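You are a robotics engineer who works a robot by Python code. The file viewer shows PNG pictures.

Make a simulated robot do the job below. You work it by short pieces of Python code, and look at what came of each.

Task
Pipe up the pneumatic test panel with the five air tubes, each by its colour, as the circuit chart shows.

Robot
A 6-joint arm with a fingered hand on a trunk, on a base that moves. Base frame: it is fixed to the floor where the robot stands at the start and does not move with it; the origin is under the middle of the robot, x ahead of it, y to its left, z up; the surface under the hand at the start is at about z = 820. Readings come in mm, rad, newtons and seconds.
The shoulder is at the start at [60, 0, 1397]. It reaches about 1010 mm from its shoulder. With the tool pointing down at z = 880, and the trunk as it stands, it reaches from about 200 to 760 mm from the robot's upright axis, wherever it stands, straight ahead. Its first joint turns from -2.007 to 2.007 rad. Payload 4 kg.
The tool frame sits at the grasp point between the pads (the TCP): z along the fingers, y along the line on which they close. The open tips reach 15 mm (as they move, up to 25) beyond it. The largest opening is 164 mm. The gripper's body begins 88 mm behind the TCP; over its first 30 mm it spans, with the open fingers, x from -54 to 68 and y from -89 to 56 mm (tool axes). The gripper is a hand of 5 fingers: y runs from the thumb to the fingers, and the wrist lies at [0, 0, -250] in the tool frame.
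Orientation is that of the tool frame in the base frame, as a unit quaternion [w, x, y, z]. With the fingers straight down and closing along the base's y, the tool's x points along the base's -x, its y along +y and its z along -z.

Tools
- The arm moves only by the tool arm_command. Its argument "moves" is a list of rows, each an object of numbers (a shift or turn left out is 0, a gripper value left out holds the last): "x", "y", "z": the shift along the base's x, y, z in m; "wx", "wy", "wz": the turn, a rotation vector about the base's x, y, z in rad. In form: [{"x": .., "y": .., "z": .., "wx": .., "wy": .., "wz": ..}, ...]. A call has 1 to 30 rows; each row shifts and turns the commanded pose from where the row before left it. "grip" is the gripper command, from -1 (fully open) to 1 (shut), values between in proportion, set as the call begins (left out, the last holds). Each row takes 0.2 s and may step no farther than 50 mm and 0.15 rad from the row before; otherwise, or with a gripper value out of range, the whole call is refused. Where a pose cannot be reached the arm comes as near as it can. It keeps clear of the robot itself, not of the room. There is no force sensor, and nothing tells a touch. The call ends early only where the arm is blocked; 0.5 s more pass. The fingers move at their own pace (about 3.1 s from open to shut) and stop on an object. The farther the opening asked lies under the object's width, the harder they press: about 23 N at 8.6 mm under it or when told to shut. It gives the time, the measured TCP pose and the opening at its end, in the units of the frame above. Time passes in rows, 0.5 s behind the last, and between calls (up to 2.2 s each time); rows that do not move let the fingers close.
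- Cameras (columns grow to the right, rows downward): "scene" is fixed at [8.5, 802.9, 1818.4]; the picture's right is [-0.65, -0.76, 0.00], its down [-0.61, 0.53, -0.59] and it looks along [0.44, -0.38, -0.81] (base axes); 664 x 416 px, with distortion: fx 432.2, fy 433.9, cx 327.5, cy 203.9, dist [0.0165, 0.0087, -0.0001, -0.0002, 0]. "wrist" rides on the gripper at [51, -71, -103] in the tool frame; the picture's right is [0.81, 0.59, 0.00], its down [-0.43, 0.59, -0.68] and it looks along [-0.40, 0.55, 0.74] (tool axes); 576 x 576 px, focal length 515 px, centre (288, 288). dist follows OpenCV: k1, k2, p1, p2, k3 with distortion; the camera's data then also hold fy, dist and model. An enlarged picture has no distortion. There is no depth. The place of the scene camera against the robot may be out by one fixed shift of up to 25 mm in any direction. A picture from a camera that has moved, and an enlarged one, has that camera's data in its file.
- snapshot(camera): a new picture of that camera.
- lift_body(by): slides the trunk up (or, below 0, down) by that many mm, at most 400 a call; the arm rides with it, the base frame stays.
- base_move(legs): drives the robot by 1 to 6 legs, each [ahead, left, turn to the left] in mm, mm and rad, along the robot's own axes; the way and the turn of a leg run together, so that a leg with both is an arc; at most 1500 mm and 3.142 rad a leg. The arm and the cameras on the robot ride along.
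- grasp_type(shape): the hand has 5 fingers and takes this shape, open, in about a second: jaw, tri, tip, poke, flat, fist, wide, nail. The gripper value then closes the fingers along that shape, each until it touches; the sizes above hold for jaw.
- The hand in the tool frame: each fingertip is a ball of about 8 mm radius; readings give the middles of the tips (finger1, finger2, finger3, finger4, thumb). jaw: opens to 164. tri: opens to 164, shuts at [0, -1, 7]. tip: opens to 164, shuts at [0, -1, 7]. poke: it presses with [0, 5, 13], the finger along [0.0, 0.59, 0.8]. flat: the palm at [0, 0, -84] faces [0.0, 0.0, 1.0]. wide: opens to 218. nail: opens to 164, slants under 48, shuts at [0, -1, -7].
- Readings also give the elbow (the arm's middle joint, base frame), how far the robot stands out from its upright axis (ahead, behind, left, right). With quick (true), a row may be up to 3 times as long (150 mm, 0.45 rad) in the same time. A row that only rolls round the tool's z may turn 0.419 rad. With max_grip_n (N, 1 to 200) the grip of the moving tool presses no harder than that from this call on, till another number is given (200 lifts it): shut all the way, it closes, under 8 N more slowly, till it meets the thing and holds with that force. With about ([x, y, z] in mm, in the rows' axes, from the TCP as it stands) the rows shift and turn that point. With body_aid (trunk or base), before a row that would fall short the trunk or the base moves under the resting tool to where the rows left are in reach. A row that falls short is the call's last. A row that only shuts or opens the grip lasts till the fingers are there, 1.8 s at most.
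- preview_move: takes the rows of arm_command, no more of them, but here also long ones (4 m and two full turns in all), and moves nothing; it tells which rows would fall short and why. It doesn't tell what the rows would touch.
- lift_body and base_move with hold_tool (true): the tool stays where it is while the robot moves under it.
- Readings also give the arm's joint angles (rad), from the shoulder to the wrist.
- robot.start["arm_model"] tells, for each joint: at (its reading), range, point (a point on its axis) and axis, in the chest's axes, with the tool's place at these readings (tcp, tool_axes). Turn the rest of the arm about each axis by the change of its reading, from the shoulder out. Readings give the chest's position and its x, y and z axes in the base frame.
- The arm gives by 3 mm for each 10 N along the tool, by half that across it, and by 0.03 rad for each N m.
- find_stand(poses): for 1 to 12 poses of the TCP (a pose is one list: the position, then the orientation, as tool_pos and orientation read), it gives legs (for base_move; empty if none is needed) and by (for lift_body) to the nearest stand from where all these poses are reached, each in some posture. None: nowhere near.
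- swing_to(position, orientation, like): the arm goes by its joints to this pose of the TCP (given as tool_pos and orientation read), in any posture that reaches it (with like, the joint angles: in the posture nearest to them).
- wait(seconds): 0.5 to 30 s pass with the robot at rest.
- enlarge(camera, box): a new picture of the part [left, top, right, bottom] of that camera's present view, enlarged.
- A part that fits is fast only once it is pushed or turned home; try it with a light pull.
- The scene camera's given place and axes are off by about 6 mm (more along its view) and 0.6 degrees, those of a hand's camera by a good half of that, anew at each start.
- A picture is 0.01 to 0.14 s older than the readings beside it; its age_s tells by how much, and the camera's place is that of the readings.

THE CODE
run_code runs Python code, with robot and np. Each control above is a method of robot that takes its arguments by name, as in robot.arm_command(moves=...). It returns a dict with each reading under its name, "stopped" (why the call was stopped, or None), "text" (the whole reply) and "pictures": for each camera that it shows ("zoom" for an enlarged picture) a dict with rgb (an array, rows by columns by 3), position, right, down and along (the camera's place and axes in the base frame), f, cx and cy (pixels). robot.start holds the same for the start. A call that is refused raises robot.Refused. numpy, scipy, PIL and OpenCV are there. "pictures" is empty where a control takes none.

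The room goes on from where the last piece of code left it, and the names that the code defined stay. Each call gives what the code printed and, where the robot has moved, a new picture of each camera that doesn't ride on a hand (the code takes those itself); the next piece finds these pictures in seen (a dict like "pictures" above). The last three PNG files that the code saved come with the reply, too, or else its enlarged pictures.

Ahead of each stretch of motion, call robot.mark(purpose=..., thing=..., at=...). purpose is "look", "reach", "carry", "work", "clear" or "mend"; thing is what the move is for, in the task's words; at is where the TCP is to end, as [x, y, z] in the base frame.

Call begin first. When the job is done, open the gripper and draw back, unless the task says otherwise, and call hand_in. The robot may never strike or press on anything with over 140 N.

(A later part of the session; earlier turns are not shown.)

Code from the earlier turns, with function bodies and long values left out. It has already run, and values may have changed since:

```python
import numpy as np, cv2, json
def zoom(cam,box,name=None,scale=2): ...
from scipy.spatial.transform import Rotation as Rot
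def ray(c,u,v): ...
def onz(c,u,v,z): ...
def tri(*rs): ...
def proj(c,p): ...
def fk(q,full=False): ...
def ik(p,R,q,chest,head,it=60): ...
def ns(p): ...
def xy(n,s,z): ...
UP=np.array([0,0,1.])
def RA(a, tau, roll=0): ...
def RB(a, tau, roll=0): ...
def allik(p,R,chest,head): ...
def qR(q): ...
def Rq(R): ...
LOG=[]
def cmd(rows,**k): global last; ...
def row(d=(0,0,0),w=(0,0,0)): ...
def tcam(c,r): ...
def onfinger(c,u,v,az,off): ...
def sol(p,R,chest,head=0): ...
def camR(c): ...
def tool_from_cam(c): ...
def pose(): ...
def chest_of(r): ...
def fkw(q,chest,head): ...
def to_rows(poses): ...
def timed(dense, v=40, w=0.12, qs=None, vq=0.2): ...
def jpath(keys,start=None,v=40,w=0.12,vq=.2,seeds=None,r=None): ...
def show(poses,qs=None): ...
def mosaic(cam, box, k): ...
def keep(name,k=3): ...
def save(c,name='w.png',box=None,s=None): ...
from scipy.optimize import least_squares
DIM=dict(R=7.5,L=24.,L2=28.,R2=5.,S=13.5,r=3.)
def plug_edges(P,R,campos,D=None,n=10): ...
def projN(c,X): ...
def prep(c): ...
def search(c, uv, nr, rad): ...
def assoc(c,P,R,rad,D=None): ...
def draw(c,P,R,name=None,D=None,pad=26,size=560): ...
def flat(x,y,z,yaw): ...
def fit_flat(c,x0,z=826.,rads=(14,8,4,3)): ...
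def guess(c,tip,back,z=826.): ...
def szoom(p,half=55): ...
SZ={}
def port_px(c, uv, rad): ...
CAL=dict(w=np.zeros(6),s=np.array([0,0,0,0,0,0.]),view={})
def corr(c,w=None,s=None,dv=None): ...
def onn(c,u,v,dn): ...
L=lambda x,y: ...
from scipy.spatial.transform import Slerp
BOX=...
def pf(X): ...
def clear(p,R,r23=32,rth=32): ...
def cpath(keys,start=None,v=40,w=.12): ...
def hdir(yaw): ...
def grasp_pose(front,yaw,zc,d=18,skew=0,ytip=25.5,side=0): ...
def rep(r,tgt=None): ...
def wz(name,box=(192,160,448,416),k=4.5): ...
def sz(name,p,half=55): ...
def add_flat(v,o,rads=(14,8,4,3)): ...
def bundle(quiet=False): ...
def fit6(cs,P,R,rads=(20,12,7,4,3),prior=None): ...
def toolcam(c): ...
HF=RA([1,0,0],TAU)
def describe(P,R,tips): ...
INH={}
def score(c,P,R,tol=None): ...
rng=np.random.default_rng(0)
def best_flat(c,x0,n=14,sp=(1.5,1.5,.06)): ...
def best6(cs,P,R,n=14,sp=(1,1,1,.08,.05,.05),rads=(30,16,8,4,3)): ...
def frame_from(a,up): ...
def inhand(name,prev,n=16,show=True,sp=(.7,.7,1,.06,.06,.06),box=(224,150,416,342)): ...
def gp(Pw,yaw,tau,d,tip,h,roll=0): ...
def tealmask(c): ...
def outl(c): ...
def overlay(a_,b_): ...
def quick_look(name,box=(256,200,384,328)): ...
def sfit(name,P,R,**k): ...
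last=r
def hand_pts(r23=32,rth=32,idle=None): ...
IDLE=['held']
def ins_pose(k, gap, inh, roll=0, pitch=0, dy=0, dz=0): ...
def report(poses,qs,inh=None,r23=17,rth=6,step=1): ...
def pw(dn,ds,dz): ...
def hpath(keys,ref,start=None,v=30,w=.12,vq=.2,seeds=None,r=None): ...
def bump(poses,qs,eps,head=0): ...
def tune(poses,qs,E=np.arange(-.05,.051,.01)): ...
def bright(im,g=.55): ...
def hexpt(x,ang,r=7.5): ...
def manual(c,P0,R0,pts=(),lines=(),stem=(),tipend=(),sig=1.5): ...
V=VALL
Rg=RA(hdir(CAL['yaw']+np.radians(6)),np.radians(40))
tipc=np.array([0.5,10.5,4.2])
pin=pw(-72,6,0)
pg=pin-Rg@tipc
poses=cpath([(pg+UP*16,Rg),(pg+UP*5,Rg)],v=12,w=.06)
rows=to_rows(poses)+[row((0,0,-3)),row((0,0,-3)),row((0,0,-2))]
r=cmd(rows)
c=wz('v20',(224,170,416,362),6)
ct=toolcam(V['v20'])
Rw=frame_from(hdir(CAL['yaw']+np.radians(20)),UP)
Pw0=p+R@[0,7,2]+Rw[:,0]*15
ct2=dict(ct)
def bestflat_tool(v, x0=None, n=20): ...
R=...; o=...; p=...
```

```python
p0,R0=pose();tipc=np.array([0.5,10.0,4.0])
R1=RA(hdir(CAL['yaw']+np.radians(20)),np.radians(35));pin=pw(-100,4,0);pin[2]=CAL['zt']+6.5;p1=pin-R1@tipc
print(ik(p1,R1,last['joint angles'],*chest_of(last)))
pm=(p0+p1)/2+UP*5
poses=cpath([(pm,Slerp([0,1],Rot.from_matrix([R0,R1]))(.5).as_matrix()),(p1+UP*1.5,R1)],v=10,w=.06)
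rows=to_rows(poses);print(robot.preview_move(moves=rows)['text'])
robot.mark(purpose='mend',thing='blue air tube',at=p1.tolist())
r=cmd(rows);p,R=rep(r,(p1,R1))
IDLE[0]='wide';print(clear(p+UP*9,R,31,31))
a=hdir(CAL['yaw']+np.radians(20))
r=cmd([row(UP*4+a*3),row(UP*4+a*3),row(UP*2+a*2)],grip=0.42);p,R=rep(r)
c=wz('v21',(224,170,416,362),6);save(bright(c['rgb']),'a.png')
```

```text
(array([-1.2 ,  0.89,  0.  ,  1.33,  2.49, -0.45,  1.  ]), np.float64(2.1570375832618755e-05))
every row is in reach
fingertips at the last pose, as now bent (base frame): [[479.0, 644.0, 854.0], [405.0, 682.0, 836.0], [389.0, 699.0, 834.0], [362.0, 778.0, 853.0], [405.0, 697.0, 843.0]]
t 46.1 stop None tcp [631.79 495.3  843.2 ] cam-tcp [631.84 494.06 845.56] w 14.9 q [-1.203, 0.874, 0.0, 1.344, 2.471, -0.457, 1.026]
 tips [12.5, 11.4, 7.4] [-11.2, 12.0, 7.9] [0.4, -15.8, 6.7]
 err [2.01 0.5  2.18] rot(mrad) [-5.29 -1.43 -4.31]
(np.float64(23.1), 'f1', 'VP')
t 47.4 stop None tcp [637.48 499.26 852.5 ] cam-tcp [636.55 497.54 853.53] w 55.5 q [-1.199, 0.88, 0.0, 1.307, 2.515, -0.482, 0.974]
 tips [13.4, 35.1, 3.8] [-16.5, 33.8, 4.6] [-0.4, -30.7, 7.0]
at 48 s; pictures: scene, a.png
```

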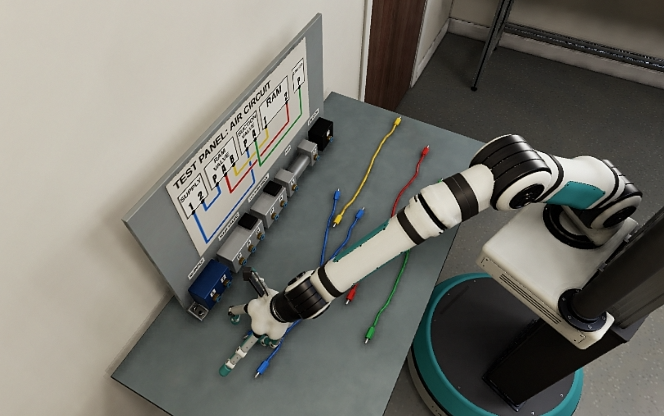

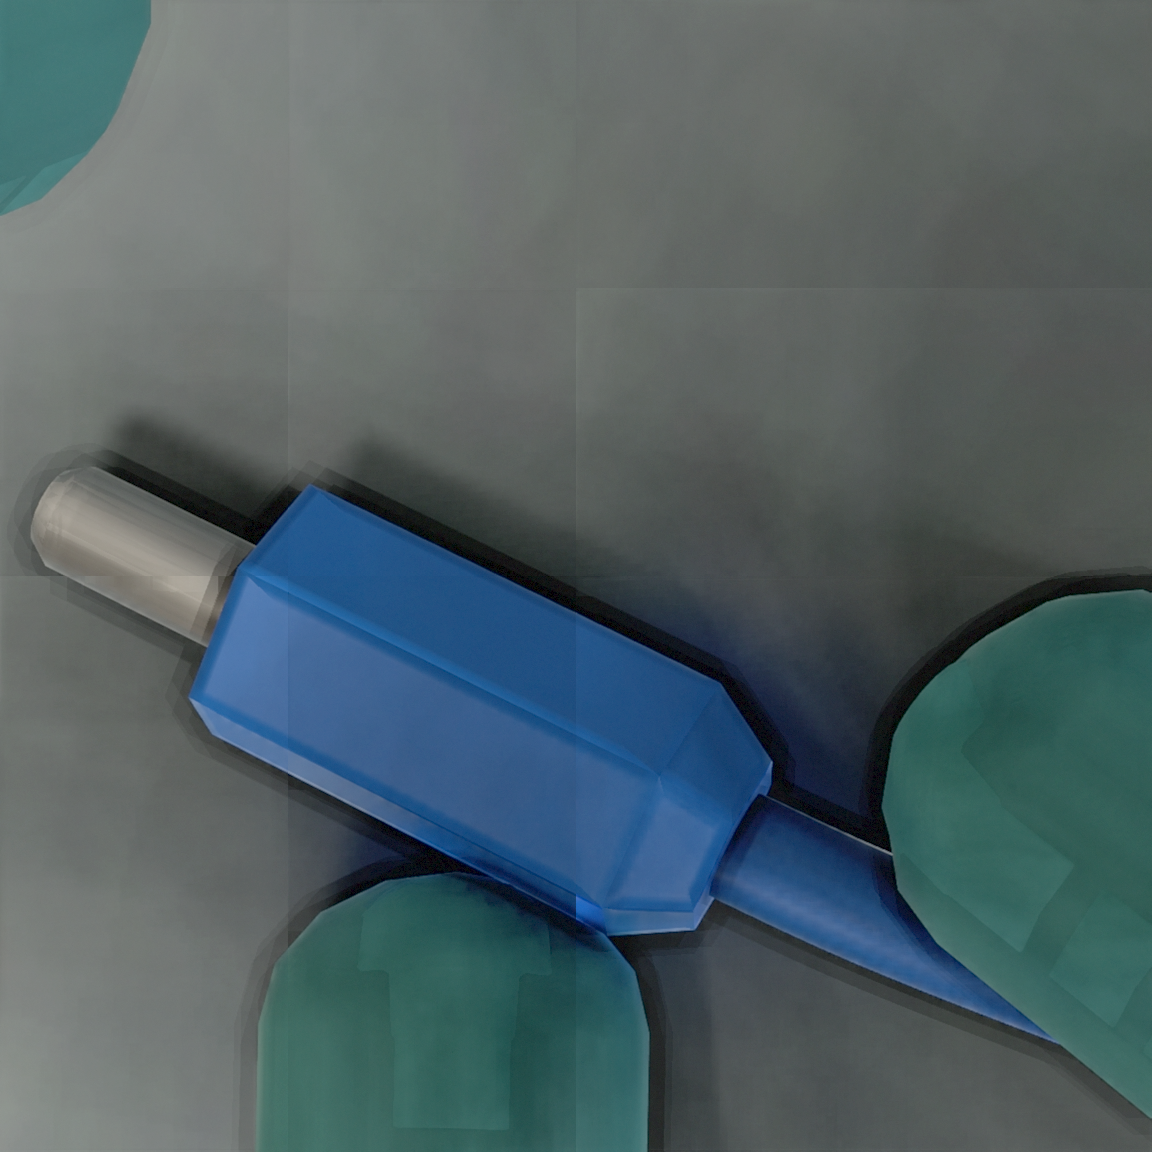

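```python
p0,R0=pose()
robot.mark(purpose='mend',thing='blue air tube',at=(p0+UP*40).tolist())
r=cmd([row(UP*5-a*2),row(UP*11-a*2),row(UP*12),row(UP*8),row(UP*4)],grip=0.48);p,R=rep(r)
w=robot.snapshot(camera='wrist')['pictures']['wrist'];w['cam']='wrist';save(bright(w['rgb'],.7),'a.png',s=2)
```

```text
t 49.4 stop None tcp [633.   494.81 892.  ] cam-tcp [633.79 494.2  892.51] w 42.4 q [-1.201, 0.806, 0.0, 1.328, 2.567, -0.527, 0.916]
 tips [17.0, 24.0, 6.8] [-16.3, 23.1, 7.6] [0.2, -28.7, 5.9]
at 49 s; pictures: scene, a.png
```

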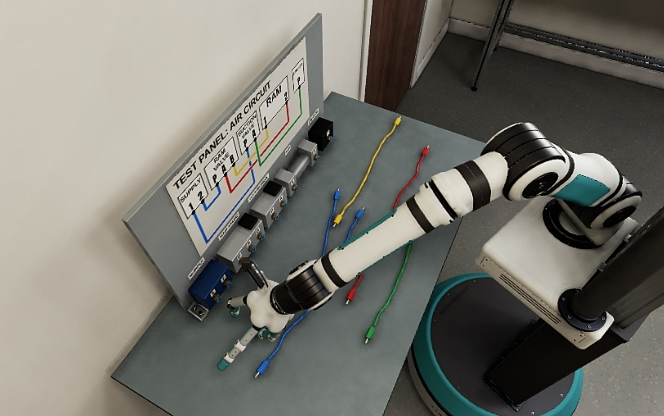

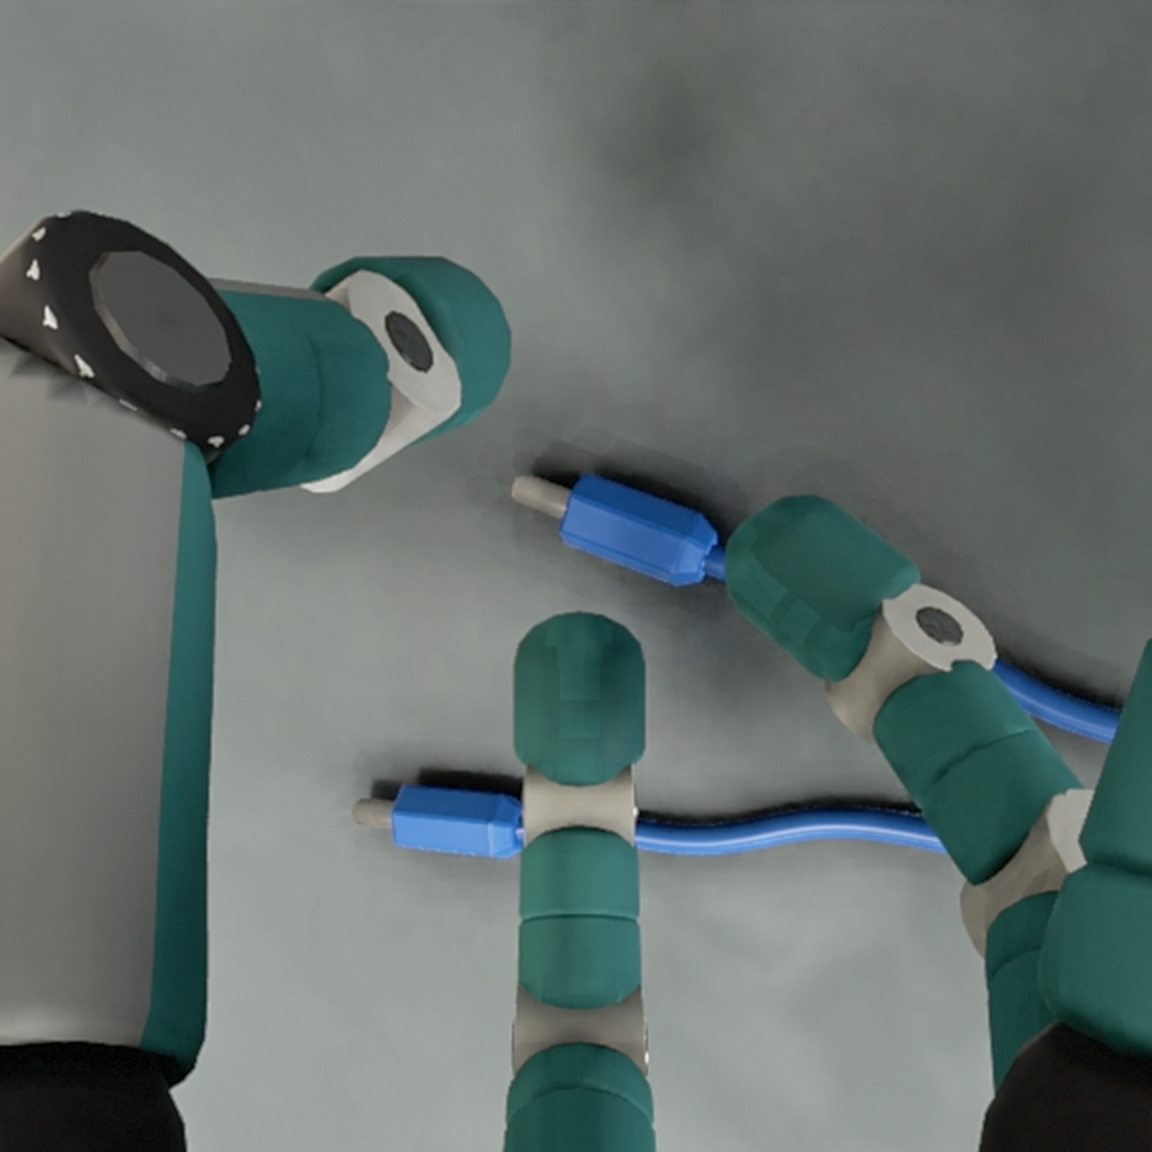

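```python
c=wz('v22',(240,210,384,310),6);cc=corr(c)
b_=best_flat(cc,guess(cc,((514/2-240)*6,(488/2-210)*6),((712/2-240)*6,(562/2-210)*6),827.3));x=b_[1];print(b_[0],b_[2:],pf(np.r_[x[:2],827]),np.degrees(x[2]-CAL['yaw']))
def hand_pts(r23=32,rth=32,idle=None):
    out={};idle=idle or IDLE[0]
    for nm,az,r_ in(('f2',54,r23),('f3',126,r23),('th',-90,rth),('f1',-18,None),('f4',198,None)):
        e=np.array([np.cos(np.radians(az)),np.sin(np.radians(az)),0])
        if r_ is None and idle=='jaw': r_=max(rth,11)
        if r_ is None: J=[(47,-92),(119,-11)] if idle=='wide' else [(47,-92),(77,-47),(90,-15),(93.5,5)]
        else: J=[(47,-92),(np.interp(r_,[8,32,90],[48,62,74]),-41),(np.interp(r_,[8,32,90],[25,44.5,86]),-11),(r_,7 if r_>20 else 3)]
        J=[e*a+UP*b for a,b in J];out[nm]=np.vstack([np.linspace(a,b,14) for a,b in zip(J[:-1],J[1:])])
    return out
TP=np.radians(35);Pw=np.r_[x[:2],827.3]
g=gp(Pw,x[2],TP,19,[0,23.3,7],14)
for m in('wide','jaw'): IDLE[0]=m;print(m,clear(g[0]-UP*12,g[1],30,30))
chest,head=chest_of(last);qg=sol(*g,chest);print(qg)
p0,R0=pose();ref=np.array([0,23.3,7.]);pa,pb=p0+R0@ref,g[0]+g[1]@ref
poses,qs=hpath([(pa+pb)/2+UP*30,g],ref,seeds=[None,qg],v=20,w=.11,vq=.2);report(poses,qs,None,45,45)
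```

```text
78.5170989150609 (np.float64(0.1503902570998734), 131) [[-91.27  32.35 -49.41]] 62.19230698106153
wide (np.float64(-9.5), 'f1', 'box0')
jaw (np.float64(36.8), 'f1', 'S1')
[-1.06  0.89  0.    1.29  0.52  0.45  2.34]
0 [-105.    2.   -3.] [20. 12. -0.] [-1.2   0.82  1.32  2.58 -0.53  0.9 ] 51.5 th S1
1 [-105.    3.   -1.] [20. 11. -1.] [-1.2   0.81  1.34  2.53 -0.51  0.94] 54.1 f1 S2
2 [-105.    4.    3.] [22.  8. -1.] [-1.21  0.79  1.38  2.42 -0.46  1.01] 55.7 f1 S2
3 [-104.    6.    8.] [25.  5. -2.] [-1.21  0.76  1.44  2.28 -0.39  1.11] 58.0 f1 S1
4 [-103.    8.   10.] [28.  2. -2.] [-1.21  0.74  1.49  2.11 -0.31  1.23] 58.2 f1 S1
5 [-103.    9.   10.] [32. -0. -2.] [-1.19  0.73  1.53  1.95 -0.23  1.34] 57.0 f1 S1
6 [-102.   10.   10.] [36. -1. -1.] [-1.17  0.72  1.55  1.79 -0.15  1.45] 55.1 f1 S1
7 [-102.   11.    8.] [39. -2. -1.] [-1.15  0.72  1.57  1.63 -0.08  1.56] 52.5 f1 S1
8 [-101.   13.    2.] [47. -1.  1.] [-1.1   0.74  1.55  1.31  0.08  1.79] 46.3 f1 S1
9 [-101.   14.   -3.] [50.  0.  2.] [-1.08  0.75  1.52  1.15  0.15  1.9 ] 43.3 f1 S1
10 [-101.   14.   -9.] [54.  2.  2.] [-1.07  0.78  1.47  0.99  0.23  2.01] 41.0 f1 S1
11 [-101.   15.  -17.] [57.  5.  2.] [-1.06  0.81  1.42  0.83  0.31  2.12] 38.6 f1 S1
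12 [-100.   15.  -25.] [60.  8.  1.] [-1.06  0.84  1.36  0.68  0.38  2.23] 36.1 f1 S1
13 [-100.   15.  -32.] [61. 11.  0.] [-1.06  0.87  1.31  0.58  0.43  2.3 ] 34.9 f1 S1
14 [-100.   15.  -36.] [62. 12. -0.] [-1.07  0.89  1.28  0.52  0.45  2.34] 34.1 f1 S1
at 49 s; pictures: 366_zoom.png, 367_zoom.png, 368_zoom.png
```

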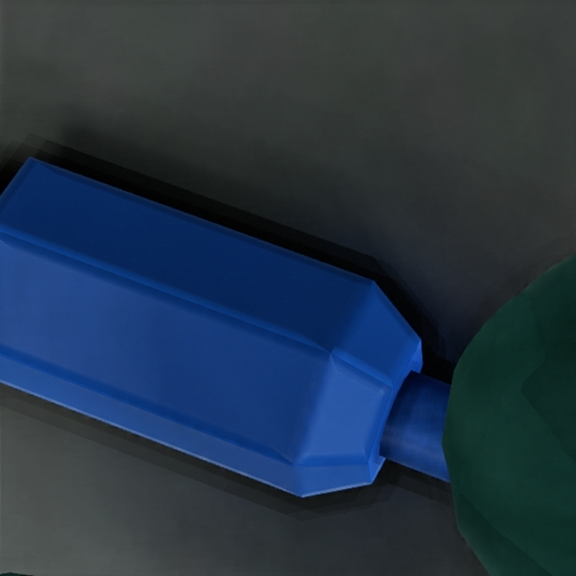

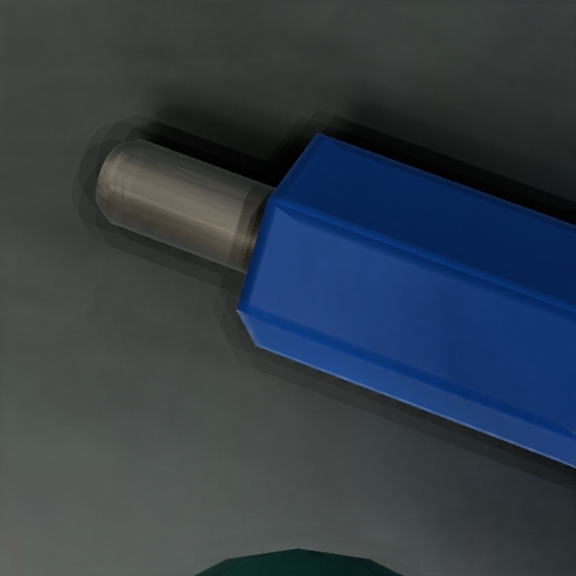

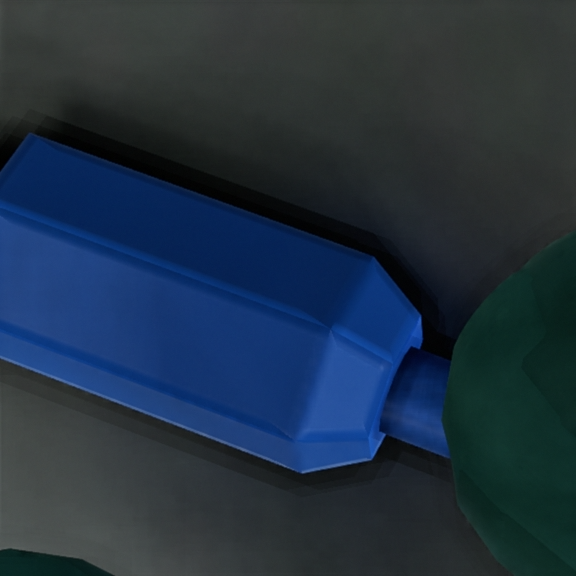

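```python
TP=np.radians(37);g=gp(Pw,x[2],TP,19,[0,23.3,7],14);qg=sol(*g,chest);pb=g[0]+g[1]@ref
robot.mark(purpose='mend',thing='blue air tube',at=g[0].tolist())
r=robot.grasp_type(shape='jaw');last=r;print(r['stopped'],r['fingertips'])
poses,qs=hpath([(pa+pb)/2+UP*36,g],ref,seeds=[None,qg],v=16,w=.1,vq=.17)
pz=tune(poses,qs,np.arange(-.02,.0301,.004))
r=cmd(to_rows(pz),grip=0.48,max_grip_n=14);p,R=rep(r,g)
c=wz('v23',(224,170,416,362),6);save(bright(c['rgb']),'a.png')
P0=R.T@(Pw-p);o=bestflat_tool('v23',np.r_[HF@P0,0],12);INH['v23']=o[2:];print(o[:2]);describe(o[2],o[3],[[0,0,0],[17.5,23.3,7],[-17.5,23.3,7],[0,0,0],[0,-29.3,7]])
```

```text
None [[87.6, -28.8, 6.0], [51.1, 69.3, 8.0], [-51.2, 71.3, 7.8], [-86.7, -28.6, 6.0], [0.3, -87.4, 7.5]]
ok eps [-0.008, -0.004, 0.0, 0.004]
t 53.7 stop None tcp [631.74 516.88 859.3 ] cam-tcp [633.05 515.3  860.19] w 42.5 q [-1.056, 0.866, 0.0, 1.33, 0.648, 0.41, 2.213]
 tips [17.2, 23.1, 6.3] [-17.0, 23.4, 7.1] [-0.3, -28.6, 4.7]
 err [ 1.75 -0.03 -0.72] rot(mrad) [4.99 4.59 0.88]
(75.72955363654357, np.float64(0.10830625520850248))
front(level frame) [  9.96   2.25 -30.96] tip [ 23.26   2.2  -28.65] yaw,pitch(down+),roll [-0.19 -9.88 -0.33]
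   finger 1 in plug frame [-18.79 -19.89  12.44]
   finger 2 in plug frame [-18.91  15.11  12.67]
   finger 4 in plug frame [23.09 -2.46 44.3 ]
at 54 s; pictures: scene, a.png
```

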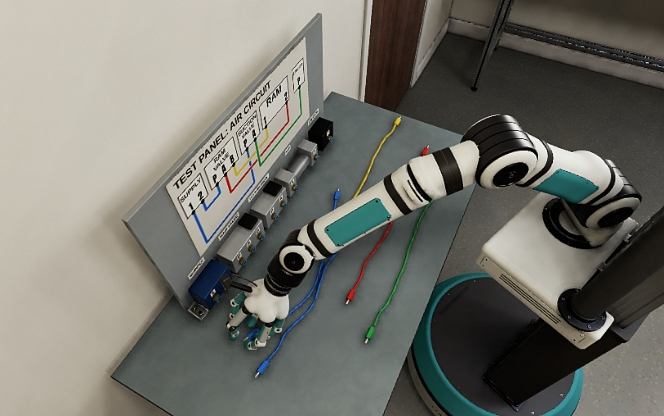

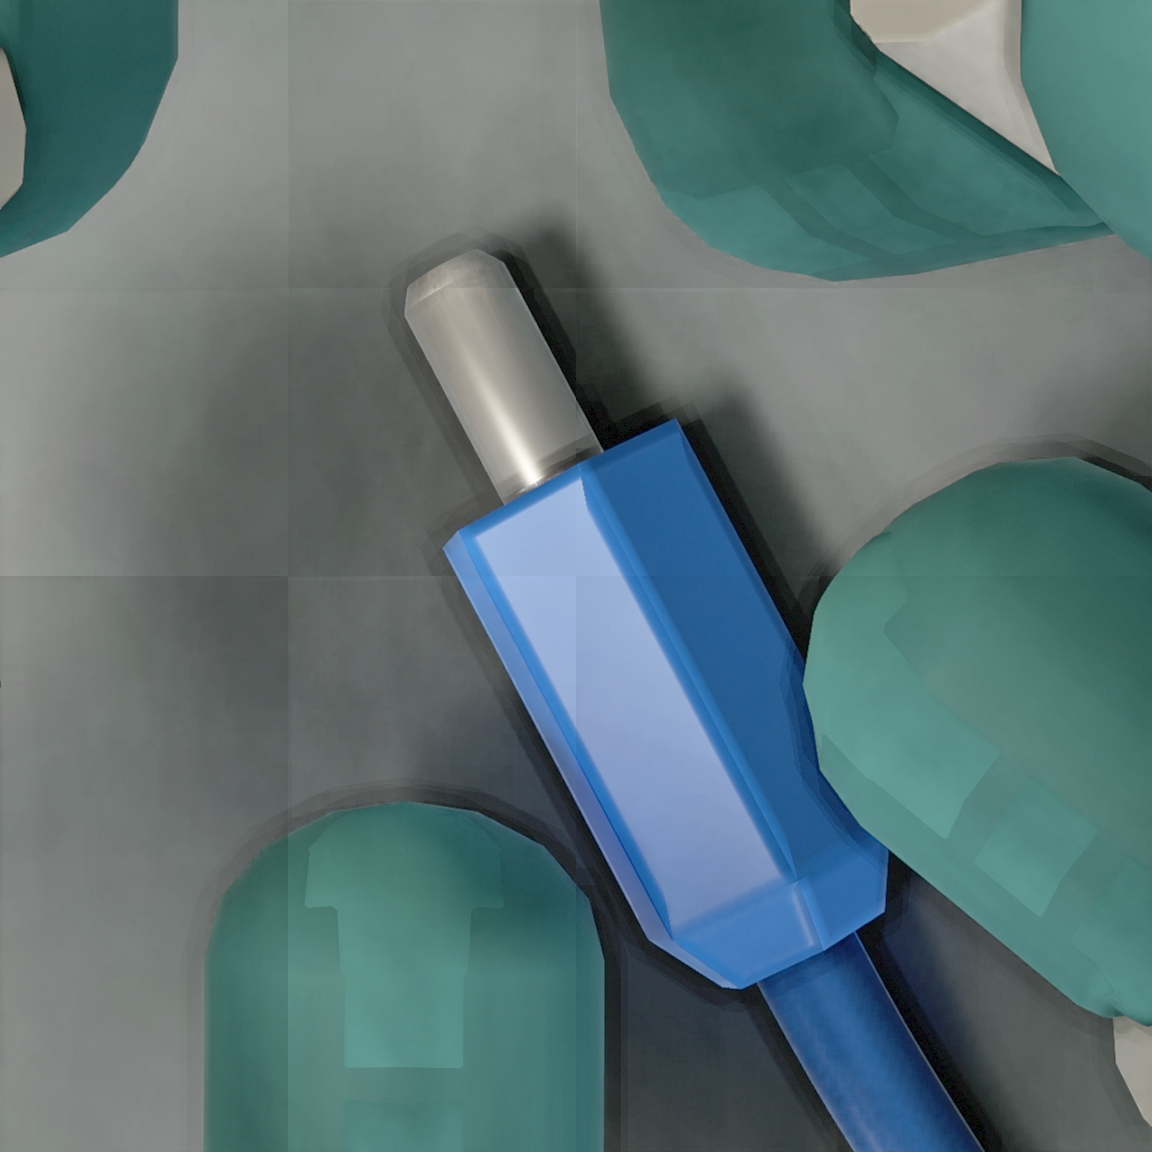

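```python
a=(R@INH['v23'][1])[:,0];lf=np.cross(UP,a)
r=cmd([row(lf*1.6-UP*4),row(lf*.8-UP*4.5),row(-UP*2.5)]);p,R=rep(r)
c=wz('v24',(224,170,416,362),6);o=bestflat_tool('v24',np.r_[HF@(INH['v23'][0]+R.T@(UP*11-lf*2.4)),0],10);INH['v24']=o[2:];print(o[:2]);describe(o[2],o[3],[[0,0,0],[17.5,23.3,7],[-17.5,23.3,7],[0,0,0],[0,-29.3,7]])
print(outl(V['v23']),outl(V['v24']))
r=cmd([row(-UP*2.4-a*2.3),row(-UP*3-a*2.3),row(-UP*2-a*1.5),row(-UP*.8-a*.5),row(),row()],grip=0.78);p,R=rep(r);print(r['fingertips'])
c=wz('v25',(224,170,416,362),6);save(bright(c['rgb']),'a.png');save(sz('s25',Pw,55),'b.png',box=(200,100,460,330),s=4)
```

```text
t 54.7 stop None tcp [629.24 519.5  848.  ] cam-tcp [630.33 517.92 849.59] w 42.8 q [-1.063, 0.881, 0.0, 1.332, 0.665, 0.393, 2.197]
 tips [17.2, 24.2, 6.5] [-16.6, 22.7, 6.5] [-0.2, -29.3, 6.8]
(71.68830888077035, np.float64(0.145853988821752))
front(level frame) [  7.31  -1.62 -20.96] tip [ 20.61  -1.66 -18.64] yaw,pitch(down+),roll [-0.18 -9.9  -0.33]
   finger 1 in plug frame [-17.91 -15.95   2.17]
   finger 2 in plug frame [-18.02  19.05   2.39]
   finger 4 in plug frame [23.98  1.48 34.01]
{'f3top': np.float64(303.7), 'f3l': np.float64(258.0), 'f3r': np.float64(320.5), 'f2top': np.float64(215.0), 'f2l': np.float64(350.8)} {'f3top': np.float64(304.8), 'f3l': np.float64(257.5), 'f3r': np.float64(311.8), 'f2top': np.float64(241.8), 'f2l': np.float64(360.7)}
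t 55.9 stop None tcp [625.59 511.48 840.5 ] cam-tcp [625.66 511.64 840.94] w 24.6 q [-1.059, 0.876, 0.0, 1.367, 0.714, 0.372, 2.142]
 tips [10.8, 7.9, 2.7] [-10.8, 7.3, 2.9] [0.7, -11.3, 1.9]
[[6.8, -2.8, 0.3], [10.8, 7.9, 2.7], [-10.8, 7.3, 2.9], [-7.2, -3.3, -0.4], [0.7, -11.3, 1.9]]
at 56 s; pictures: scene, a.png, b.png
```

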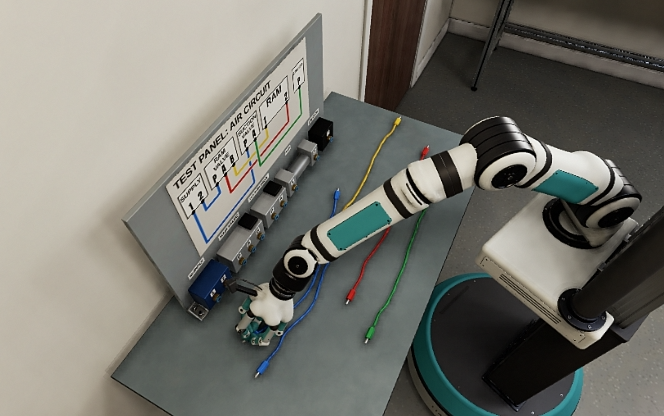

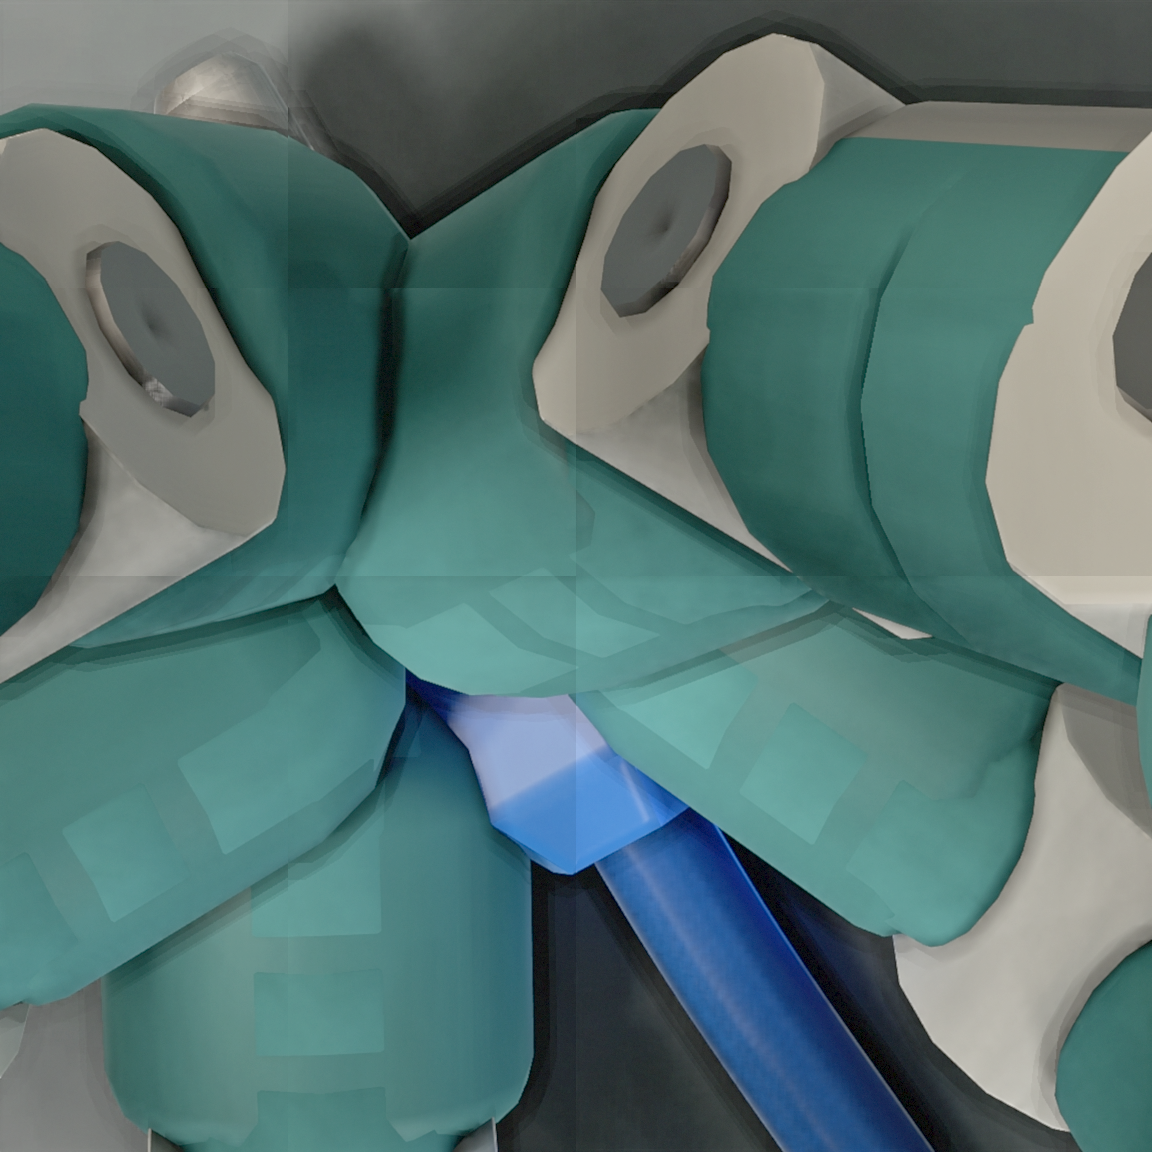

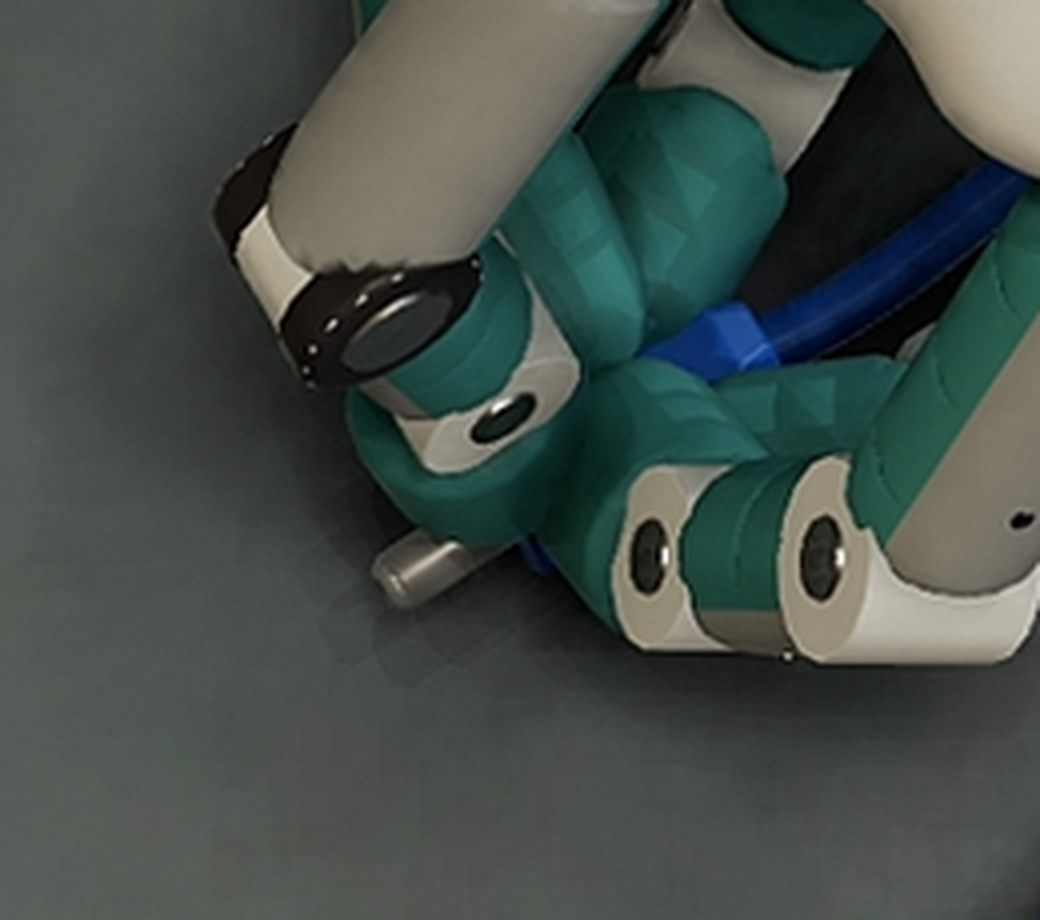

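```python
ct=toolcam(V['v25']);p,R=tool_from_cam(V['v25'])
o=manual(ct,HF.T@[14.5,0,-9],INH['v24'][1],pts=[(hexpt(-28,60,5),(572,873)),(hexpt(-24,60),(494,818)),(hexpt(-24,120),(617,756))],
 lines=[(hexpt(-28,60,5),hexpt(-28,120,5),[(640,838)]),(hexpt(-28,120,5),hexpt(-28,180,5),[(690,808)]),(hexpt(0,120),hexpt(-24,120),[(575,698)])],
 stem=[(1,[(268,70),(305,135)]),(-1,[(157,110)])],tipend=[(200,60)],sig=2)
print(o[2],o[3]);describe(o[0],o[1],last['fingertips']);INH['v25']=o[:2]
for i in(0,3): print('   finger',i,o[1].T@(np.array(last['fingertips'][i])-o[0]))
print(pf(p+R@o[0]),(p+R@o[0])[2],Rot.from_matrix(R@o[1]).as_euler('ZYX',degrees=True)-[np.degrees(CAL['yaw']),0,0])
ct2=dict(ct);ct2['rgb']=bright(ct['rgb']);save(np.hstack([draw(ct2,o[0],o[1],size=760),draw(corr(SZ['s25']),p+R@o[0],R@o[1],size=760)]),'a.png',s=1)
```

```text
[ 1.  -0.9 -1.4  3.  -1.1  0.4  0.7  1.2  1.9 -1.6 -2.5  3.5  1.2] [0.07 0.29 0.67 0.02 0.02 0.01]
front(level frame) [ 17.45   1.49 -11.17] tip [30.6   2.   -8.17] yaw,pitch(down+),roll [  2.24 -12.84  -9.17]
   finger 1 in plug frame [-20.   -12.62   6.27]
   finger 2 in plug frame [-18.57   8.67   9.69]
   finger 4 in plug frame [-4.19 -4.95 19.01]
   finger 0 [-12.35 -10.16  14.73]
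   finger 3 [-11.79   3.54  17.69]
[[-92.68  40.1  -48.19]] 828.2238024534395 [64.47 -3.06 -8.54]
at 56 s; pictures: a.png
```

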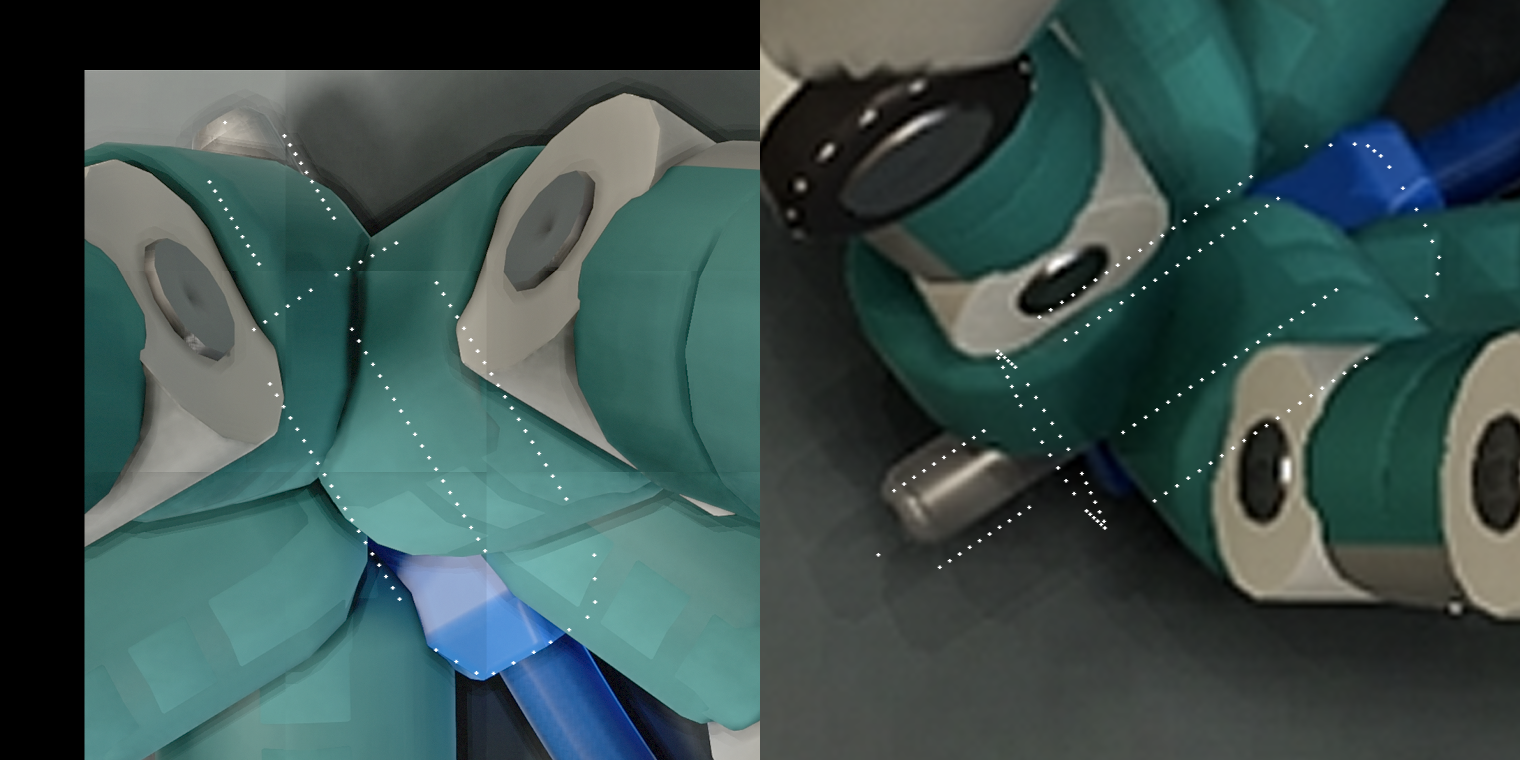

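```python
import inspect
from PIL import Image
s=robot.snapshot(camera='scene')['pictures']['scene'];w=robot.snapshot(camera='wrist')['pictures']['wrist']
Image.fromarray(s['rgb']).resize((1328,832),Image.LANCZOS).save('a.png')
Image.fromarray(w['rgb']).resize((1000,1000),Image.LANCZOS).save('b.png')
z=robot.enlarge(camera='wrist',box=[224,150,416,342])['pictures']['zoom']
Image.fromarray(z['rgb']).resize((900,900),Image.LANCZOS).save('c.png')
```

```text
at 56 s; pictures: a.png, b.png, c.png
```

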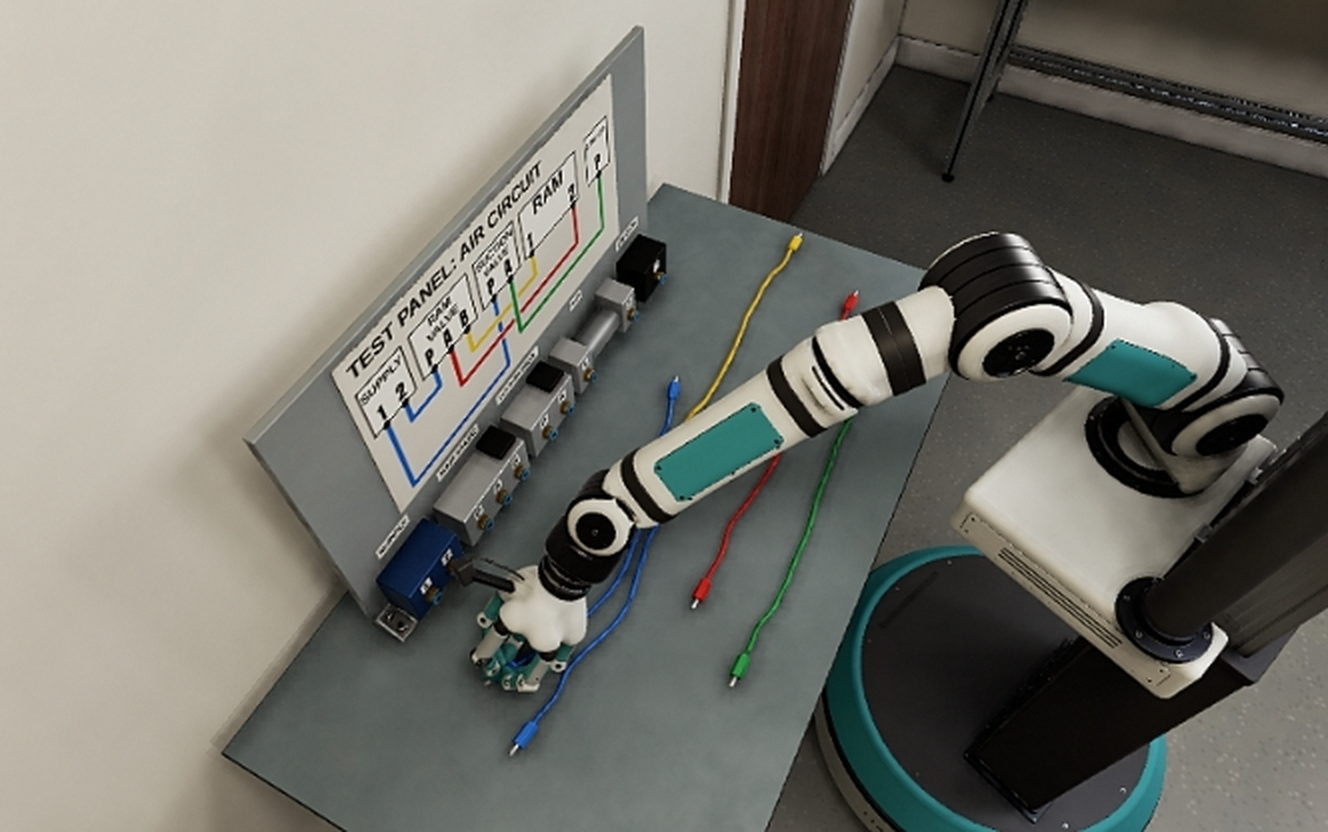

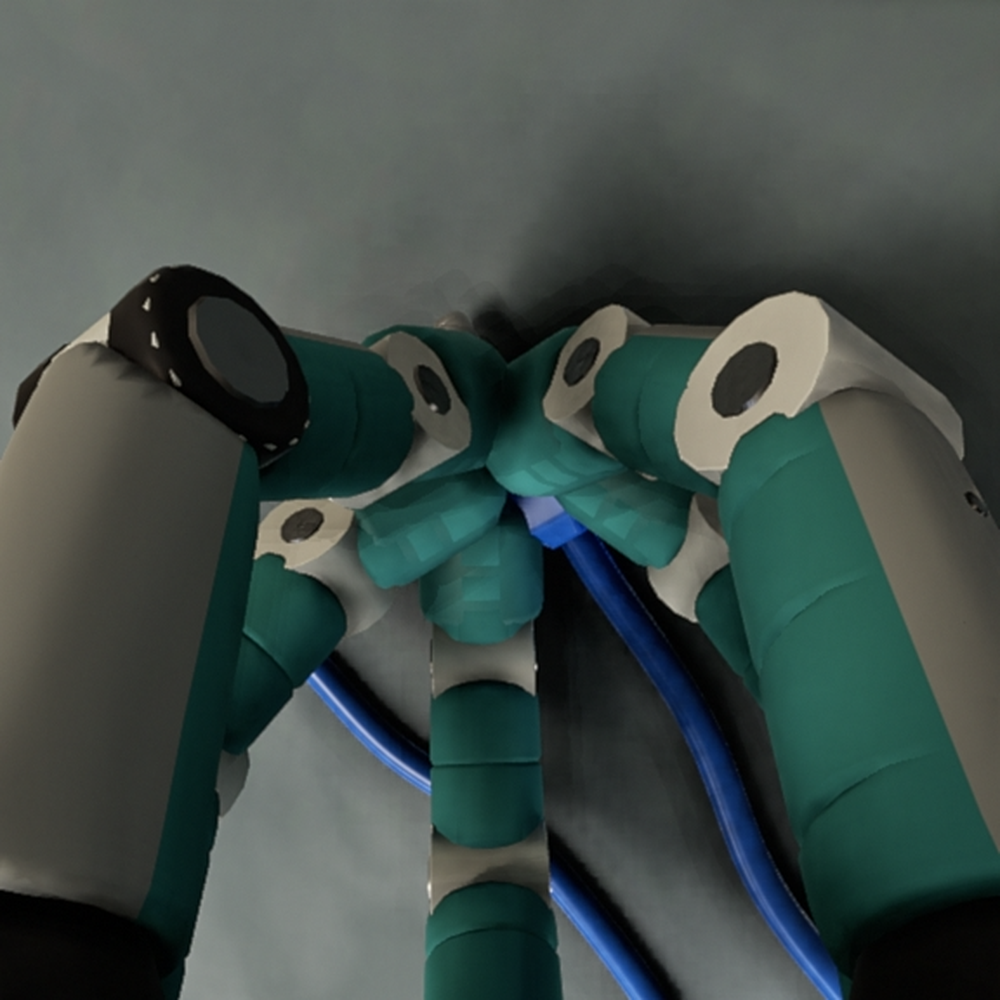

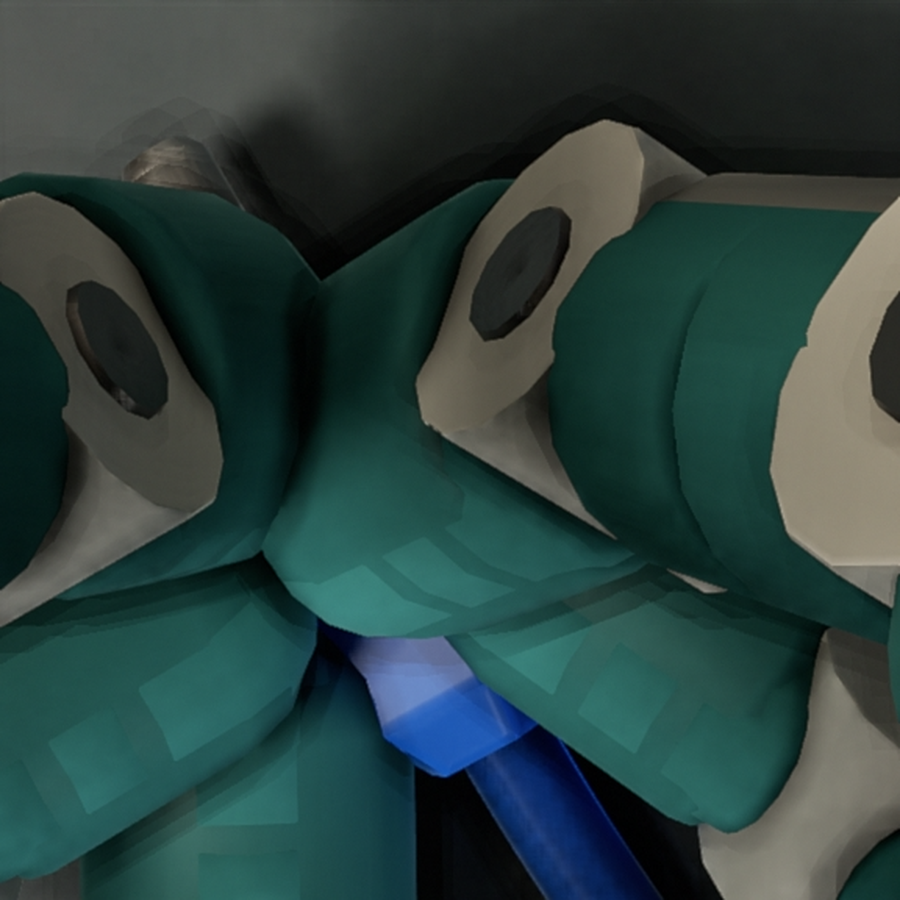

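```python
for i,(rows,k,r) in enumerate(LOG):
    R=qR(r['orientation']);p=np.array(r['tool_pos']);T=np.array(r['fingertips'])
    tau=np.degrees(np.arccos(-R[2,2]));zw=(T@R.T+p)[:,2]
    print(i,'t',r['t'],'n',len(rows),k,'dz %.1f'%(sum(x['z'] for x in rows)*1000),'tau %.0f'%tau,'w',r['grip_width'],r['shape'],T[[1,2,4]].tolist(),'f1',T[0].tolist(),'zw',zw[[1,2,4]].round(1),r['stopped'])
print(BOX,DIM)
```

```text
0 t 4.1 n 10 {'grip': 0.42} dz -85.0 tau 0 w 48.1 tri [[18.8, 24.8, 6.8], [-19.0, 25.1, 7.4], [-0.6, -32.6, 6.3]] f1 [110.7, -36.0, -8.5] zw [1196.8 1196.2 1197.3] None
1 t 10.0 n 26 {} dz 28.7 tau 47 w 48.1 tri [[19.2, 26.3, 6.5], [-19.0, 25.6, 6.9], [-0.6, -32.6, 6.3]] f1 [113.3, -37.3, -10.7] zw [1208.5 1208.8 1251.8] None
2 t 16.3 n 8 {} dz -40.4 tau 47 w 48.1 tri [[19.2, 26.3, 6.5], [-19.0, 25.6, 6.9], [-0.6, -32.6, 6.3]] f1 [113.3, -37.3, -10.7] zw [837.4 837.8 880.6] None
3 t 17.2 n 3 {} dz -10.3 tau 47 w 48.0 tri [[19.0, 24.3, 6.0], [-18.8, 24.9, 5.4], [-0.6, -32.6, 6.3]] f1 [113.3, -37.3, -10.7] zw [828.9 829.  870.3] None
4 t 19.1 n 3 {'grip': 0.7} dz -0.6 tau 47 w 23.9 tri [[11.1, 17.8, 7.1], [-13.6, 18.4, 8.0], [0.7, -19.5, 5.6]] f1 [107.6, -34.7, -7.8] zw [831.  830.  859.3] None
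5 t 20.8 n 6 {} dz 55.0 tau 47 w 24.9 tri [[11.8, 15.8, 5.9], [-12.4, 15.5, 5.6], [0.7, -19.5, 5.6]] f1 [113.4, -35.6, -10.8] zw [889.2 889.7 915.2] None
6 t 22.3 n 6 {'grip': 0.45} dz -55.4 tau 47 w 45.9 tri [[18.7, 24.0, 6.0], [-17.8, 24.1, 5.8], [-0.1, -30.8, 6.4]] f1 [113.4, -35.6, -10.8] zw [828.5 828.7 868.3] None
7 t 23.3 n 3 {'grip': 0.78} dz -3.7 tau 47 w 24.9 tri [[11.2, 6.2, 2.3], [-11.3, 6.1, 1.5], [-0.3, -2.7, -4.0]] f1 [106.2, -34.8, -6.1] zw [839.5 840.2 850.3] None
8 t 25.0 n 6 {} dz 45.0 tau 47 w 19.3 tri [[10.0, 13.0, 7.2], [-10.1, 13.9, 6.5], [-0.4, -16.7, 6.2]] f1 [112.0, -36.8, -11.1] zw [874.9 874.7 897.2] None
9 t 26.9 n 7 {'grip': 0.45} dz -41.3 tau 47 w 46.1 tri [[17.6, 23.9, 5.3], [-17.4, 23.7, 6.3], [0.0, -29.8, 6.7]] f1 [112.0, -36.8, -11.1] zw [829.2 828.6 867.5] None
10 t 28.0 n 3 {'grip': 0.76, 'max_grip_n': 11} dz -3.7 tau 47 w 27.3 tri [[11.7, 10.6, 4.1], [-13.2, 11.2, 4.5], [0.1, -10.5, 1.0]] f1 [105.6, -34.5, -5.2] zw [835.8 835.  853.3] None
11 t 33.0 n 3 {'grip': 0.45} dz 0.0 tau 47 w 49.7 tri [[15.2, 26.7, 4.5], [-14.6, 24.8, 3.3], [0.0, -31.6, 6.4]] f1 [112.3, -37.5, -10.4] zw [828.6 830.6 869.8] None
12 t 35.3 n 3 {'grip': 0.8, 'max_grip_n': 9} dz 0.0 tau 47 w 20.2 tri [[12.3, 11.6, 3.5], [-11.3, 9.7, 3.3], [-0.4, -5.5, 2.9]] f1 [90.6, -28.7, 5.1] zw [833.7 835.2 846.7] None
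13 t 37.2 n 4 {} dz 12.0 tau 47 w 20.1 tri [[12.3, 11.6, 3.5], [-11.3, 9.7, 3.3], [-0.4, -5.5, 2.9]] f1 [89.0, -29.2, 5.0] zw [847.9 849.3 860.8] None
14 t 41.7 n 20 {} dz 33.0 tau 43 w 20.0 tri [[12.0, 10.2, 4.4], [-11.0, 10.9, 4.1], [-0.5, -6.1, 0.8]] f1 [89.0, -29.2, 5.0] zw [883.7 878.7 894.2] None
15 t 44.2 n 10 {} dz -55.8 tau 40 w 18.9 tri [[12.1, 6.0, 1.7], [-9.8, 7.8, 2.0], [0.3, -6.0, 2.0]] f1 [89.0, -29.2, 5.0] zw [832.9 831.6 840.5] None
16 t 46.1 n 7 {} dz 6.4 tau 35 w 14.9 tri [[12.5, 11.4, 7.4], [-11.2, 12.0, 7.9], [0.4, -15.8, 6.7]] f1 [112.5, -36.9, -11.1] zw [830.7 829.8 846.8] None
17 t 47.4 n 3 {'grip': 0.42} dz 10.0 tau 35 w 55.5 tri [[13.4, 35.1, 3.8], [-16.5, 33.8, 4.6], [-0.4, -30.7, 7.0]] f1 [112.5, -36.9, -11.1] zw [829.4 829.3 864.3] None
18 t 49.4 n 5 {'grip': 0.48} dz 40.0 tau 35 w 42.4 tri [[17.0, 24.0, 6.8], [-16.3, 23.1, 7.6], [0.2, -28.7, 5.9]] f1 [112.8, -37.0, -10.8] zw [872.8 872.4 903.6] None
19 t 53.7 n 14 {'grip': 0.48, 'max_grip_n': 14} dz -31.5 tau 37 w 42.5 jaw [[17.2, 23.1, 6.3], [-17.0, 23.4, 7.1], [-0.3, -28.6, 4.7]] f1 [28.3, -8.5, 7.4] zw [840.2 839.6 872.8] None
20 t 54.7 n 3 {} dz -11.0 tau 37 w 42.8 jaw [[17.2, 24.2, 6.5], [-16.6, 22.7, 6.5], [-0.2, -29.3, 6.8]] f1 [28.3, -8.5, 7.4] zw [828.1 829.2 860.3] None
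21 t 55.9 n 6 {'grip': 0.78} dz -8.2 tau 37 w 24.6 jaw [[10.8, 7.9, 2.7], [-10.8, 7.3, 2.9], [0.7, -11.3, 1.9]] f1 [6.8, -2.8, 0.3] zw [833.5 833.8 845.8] None
[(14, 59, -65, 24, -25, 36), (14, 59, -211, -82, -25, 35), (22, 54, -207, -173, 0, 44), (14, 59, -326, -228, -25, 35), (22, 54, -322, -288, 0, 44), (14, 59, -377, -341, -25, 36), (16, 59, -466, -377, -20, 25), (14, 59, -500, -466, -25, 36), (14, 59, -600, -532, -25, 35), (59, 75, -640, 60, -60, 345)] {'R': 7.5, 'L': 24.0, 'L2': 28.0, 'R2': 5.0, 'S': 13.5, 'r': 3.0}
at 56 s; pictures: none, as the robot has not moved
```

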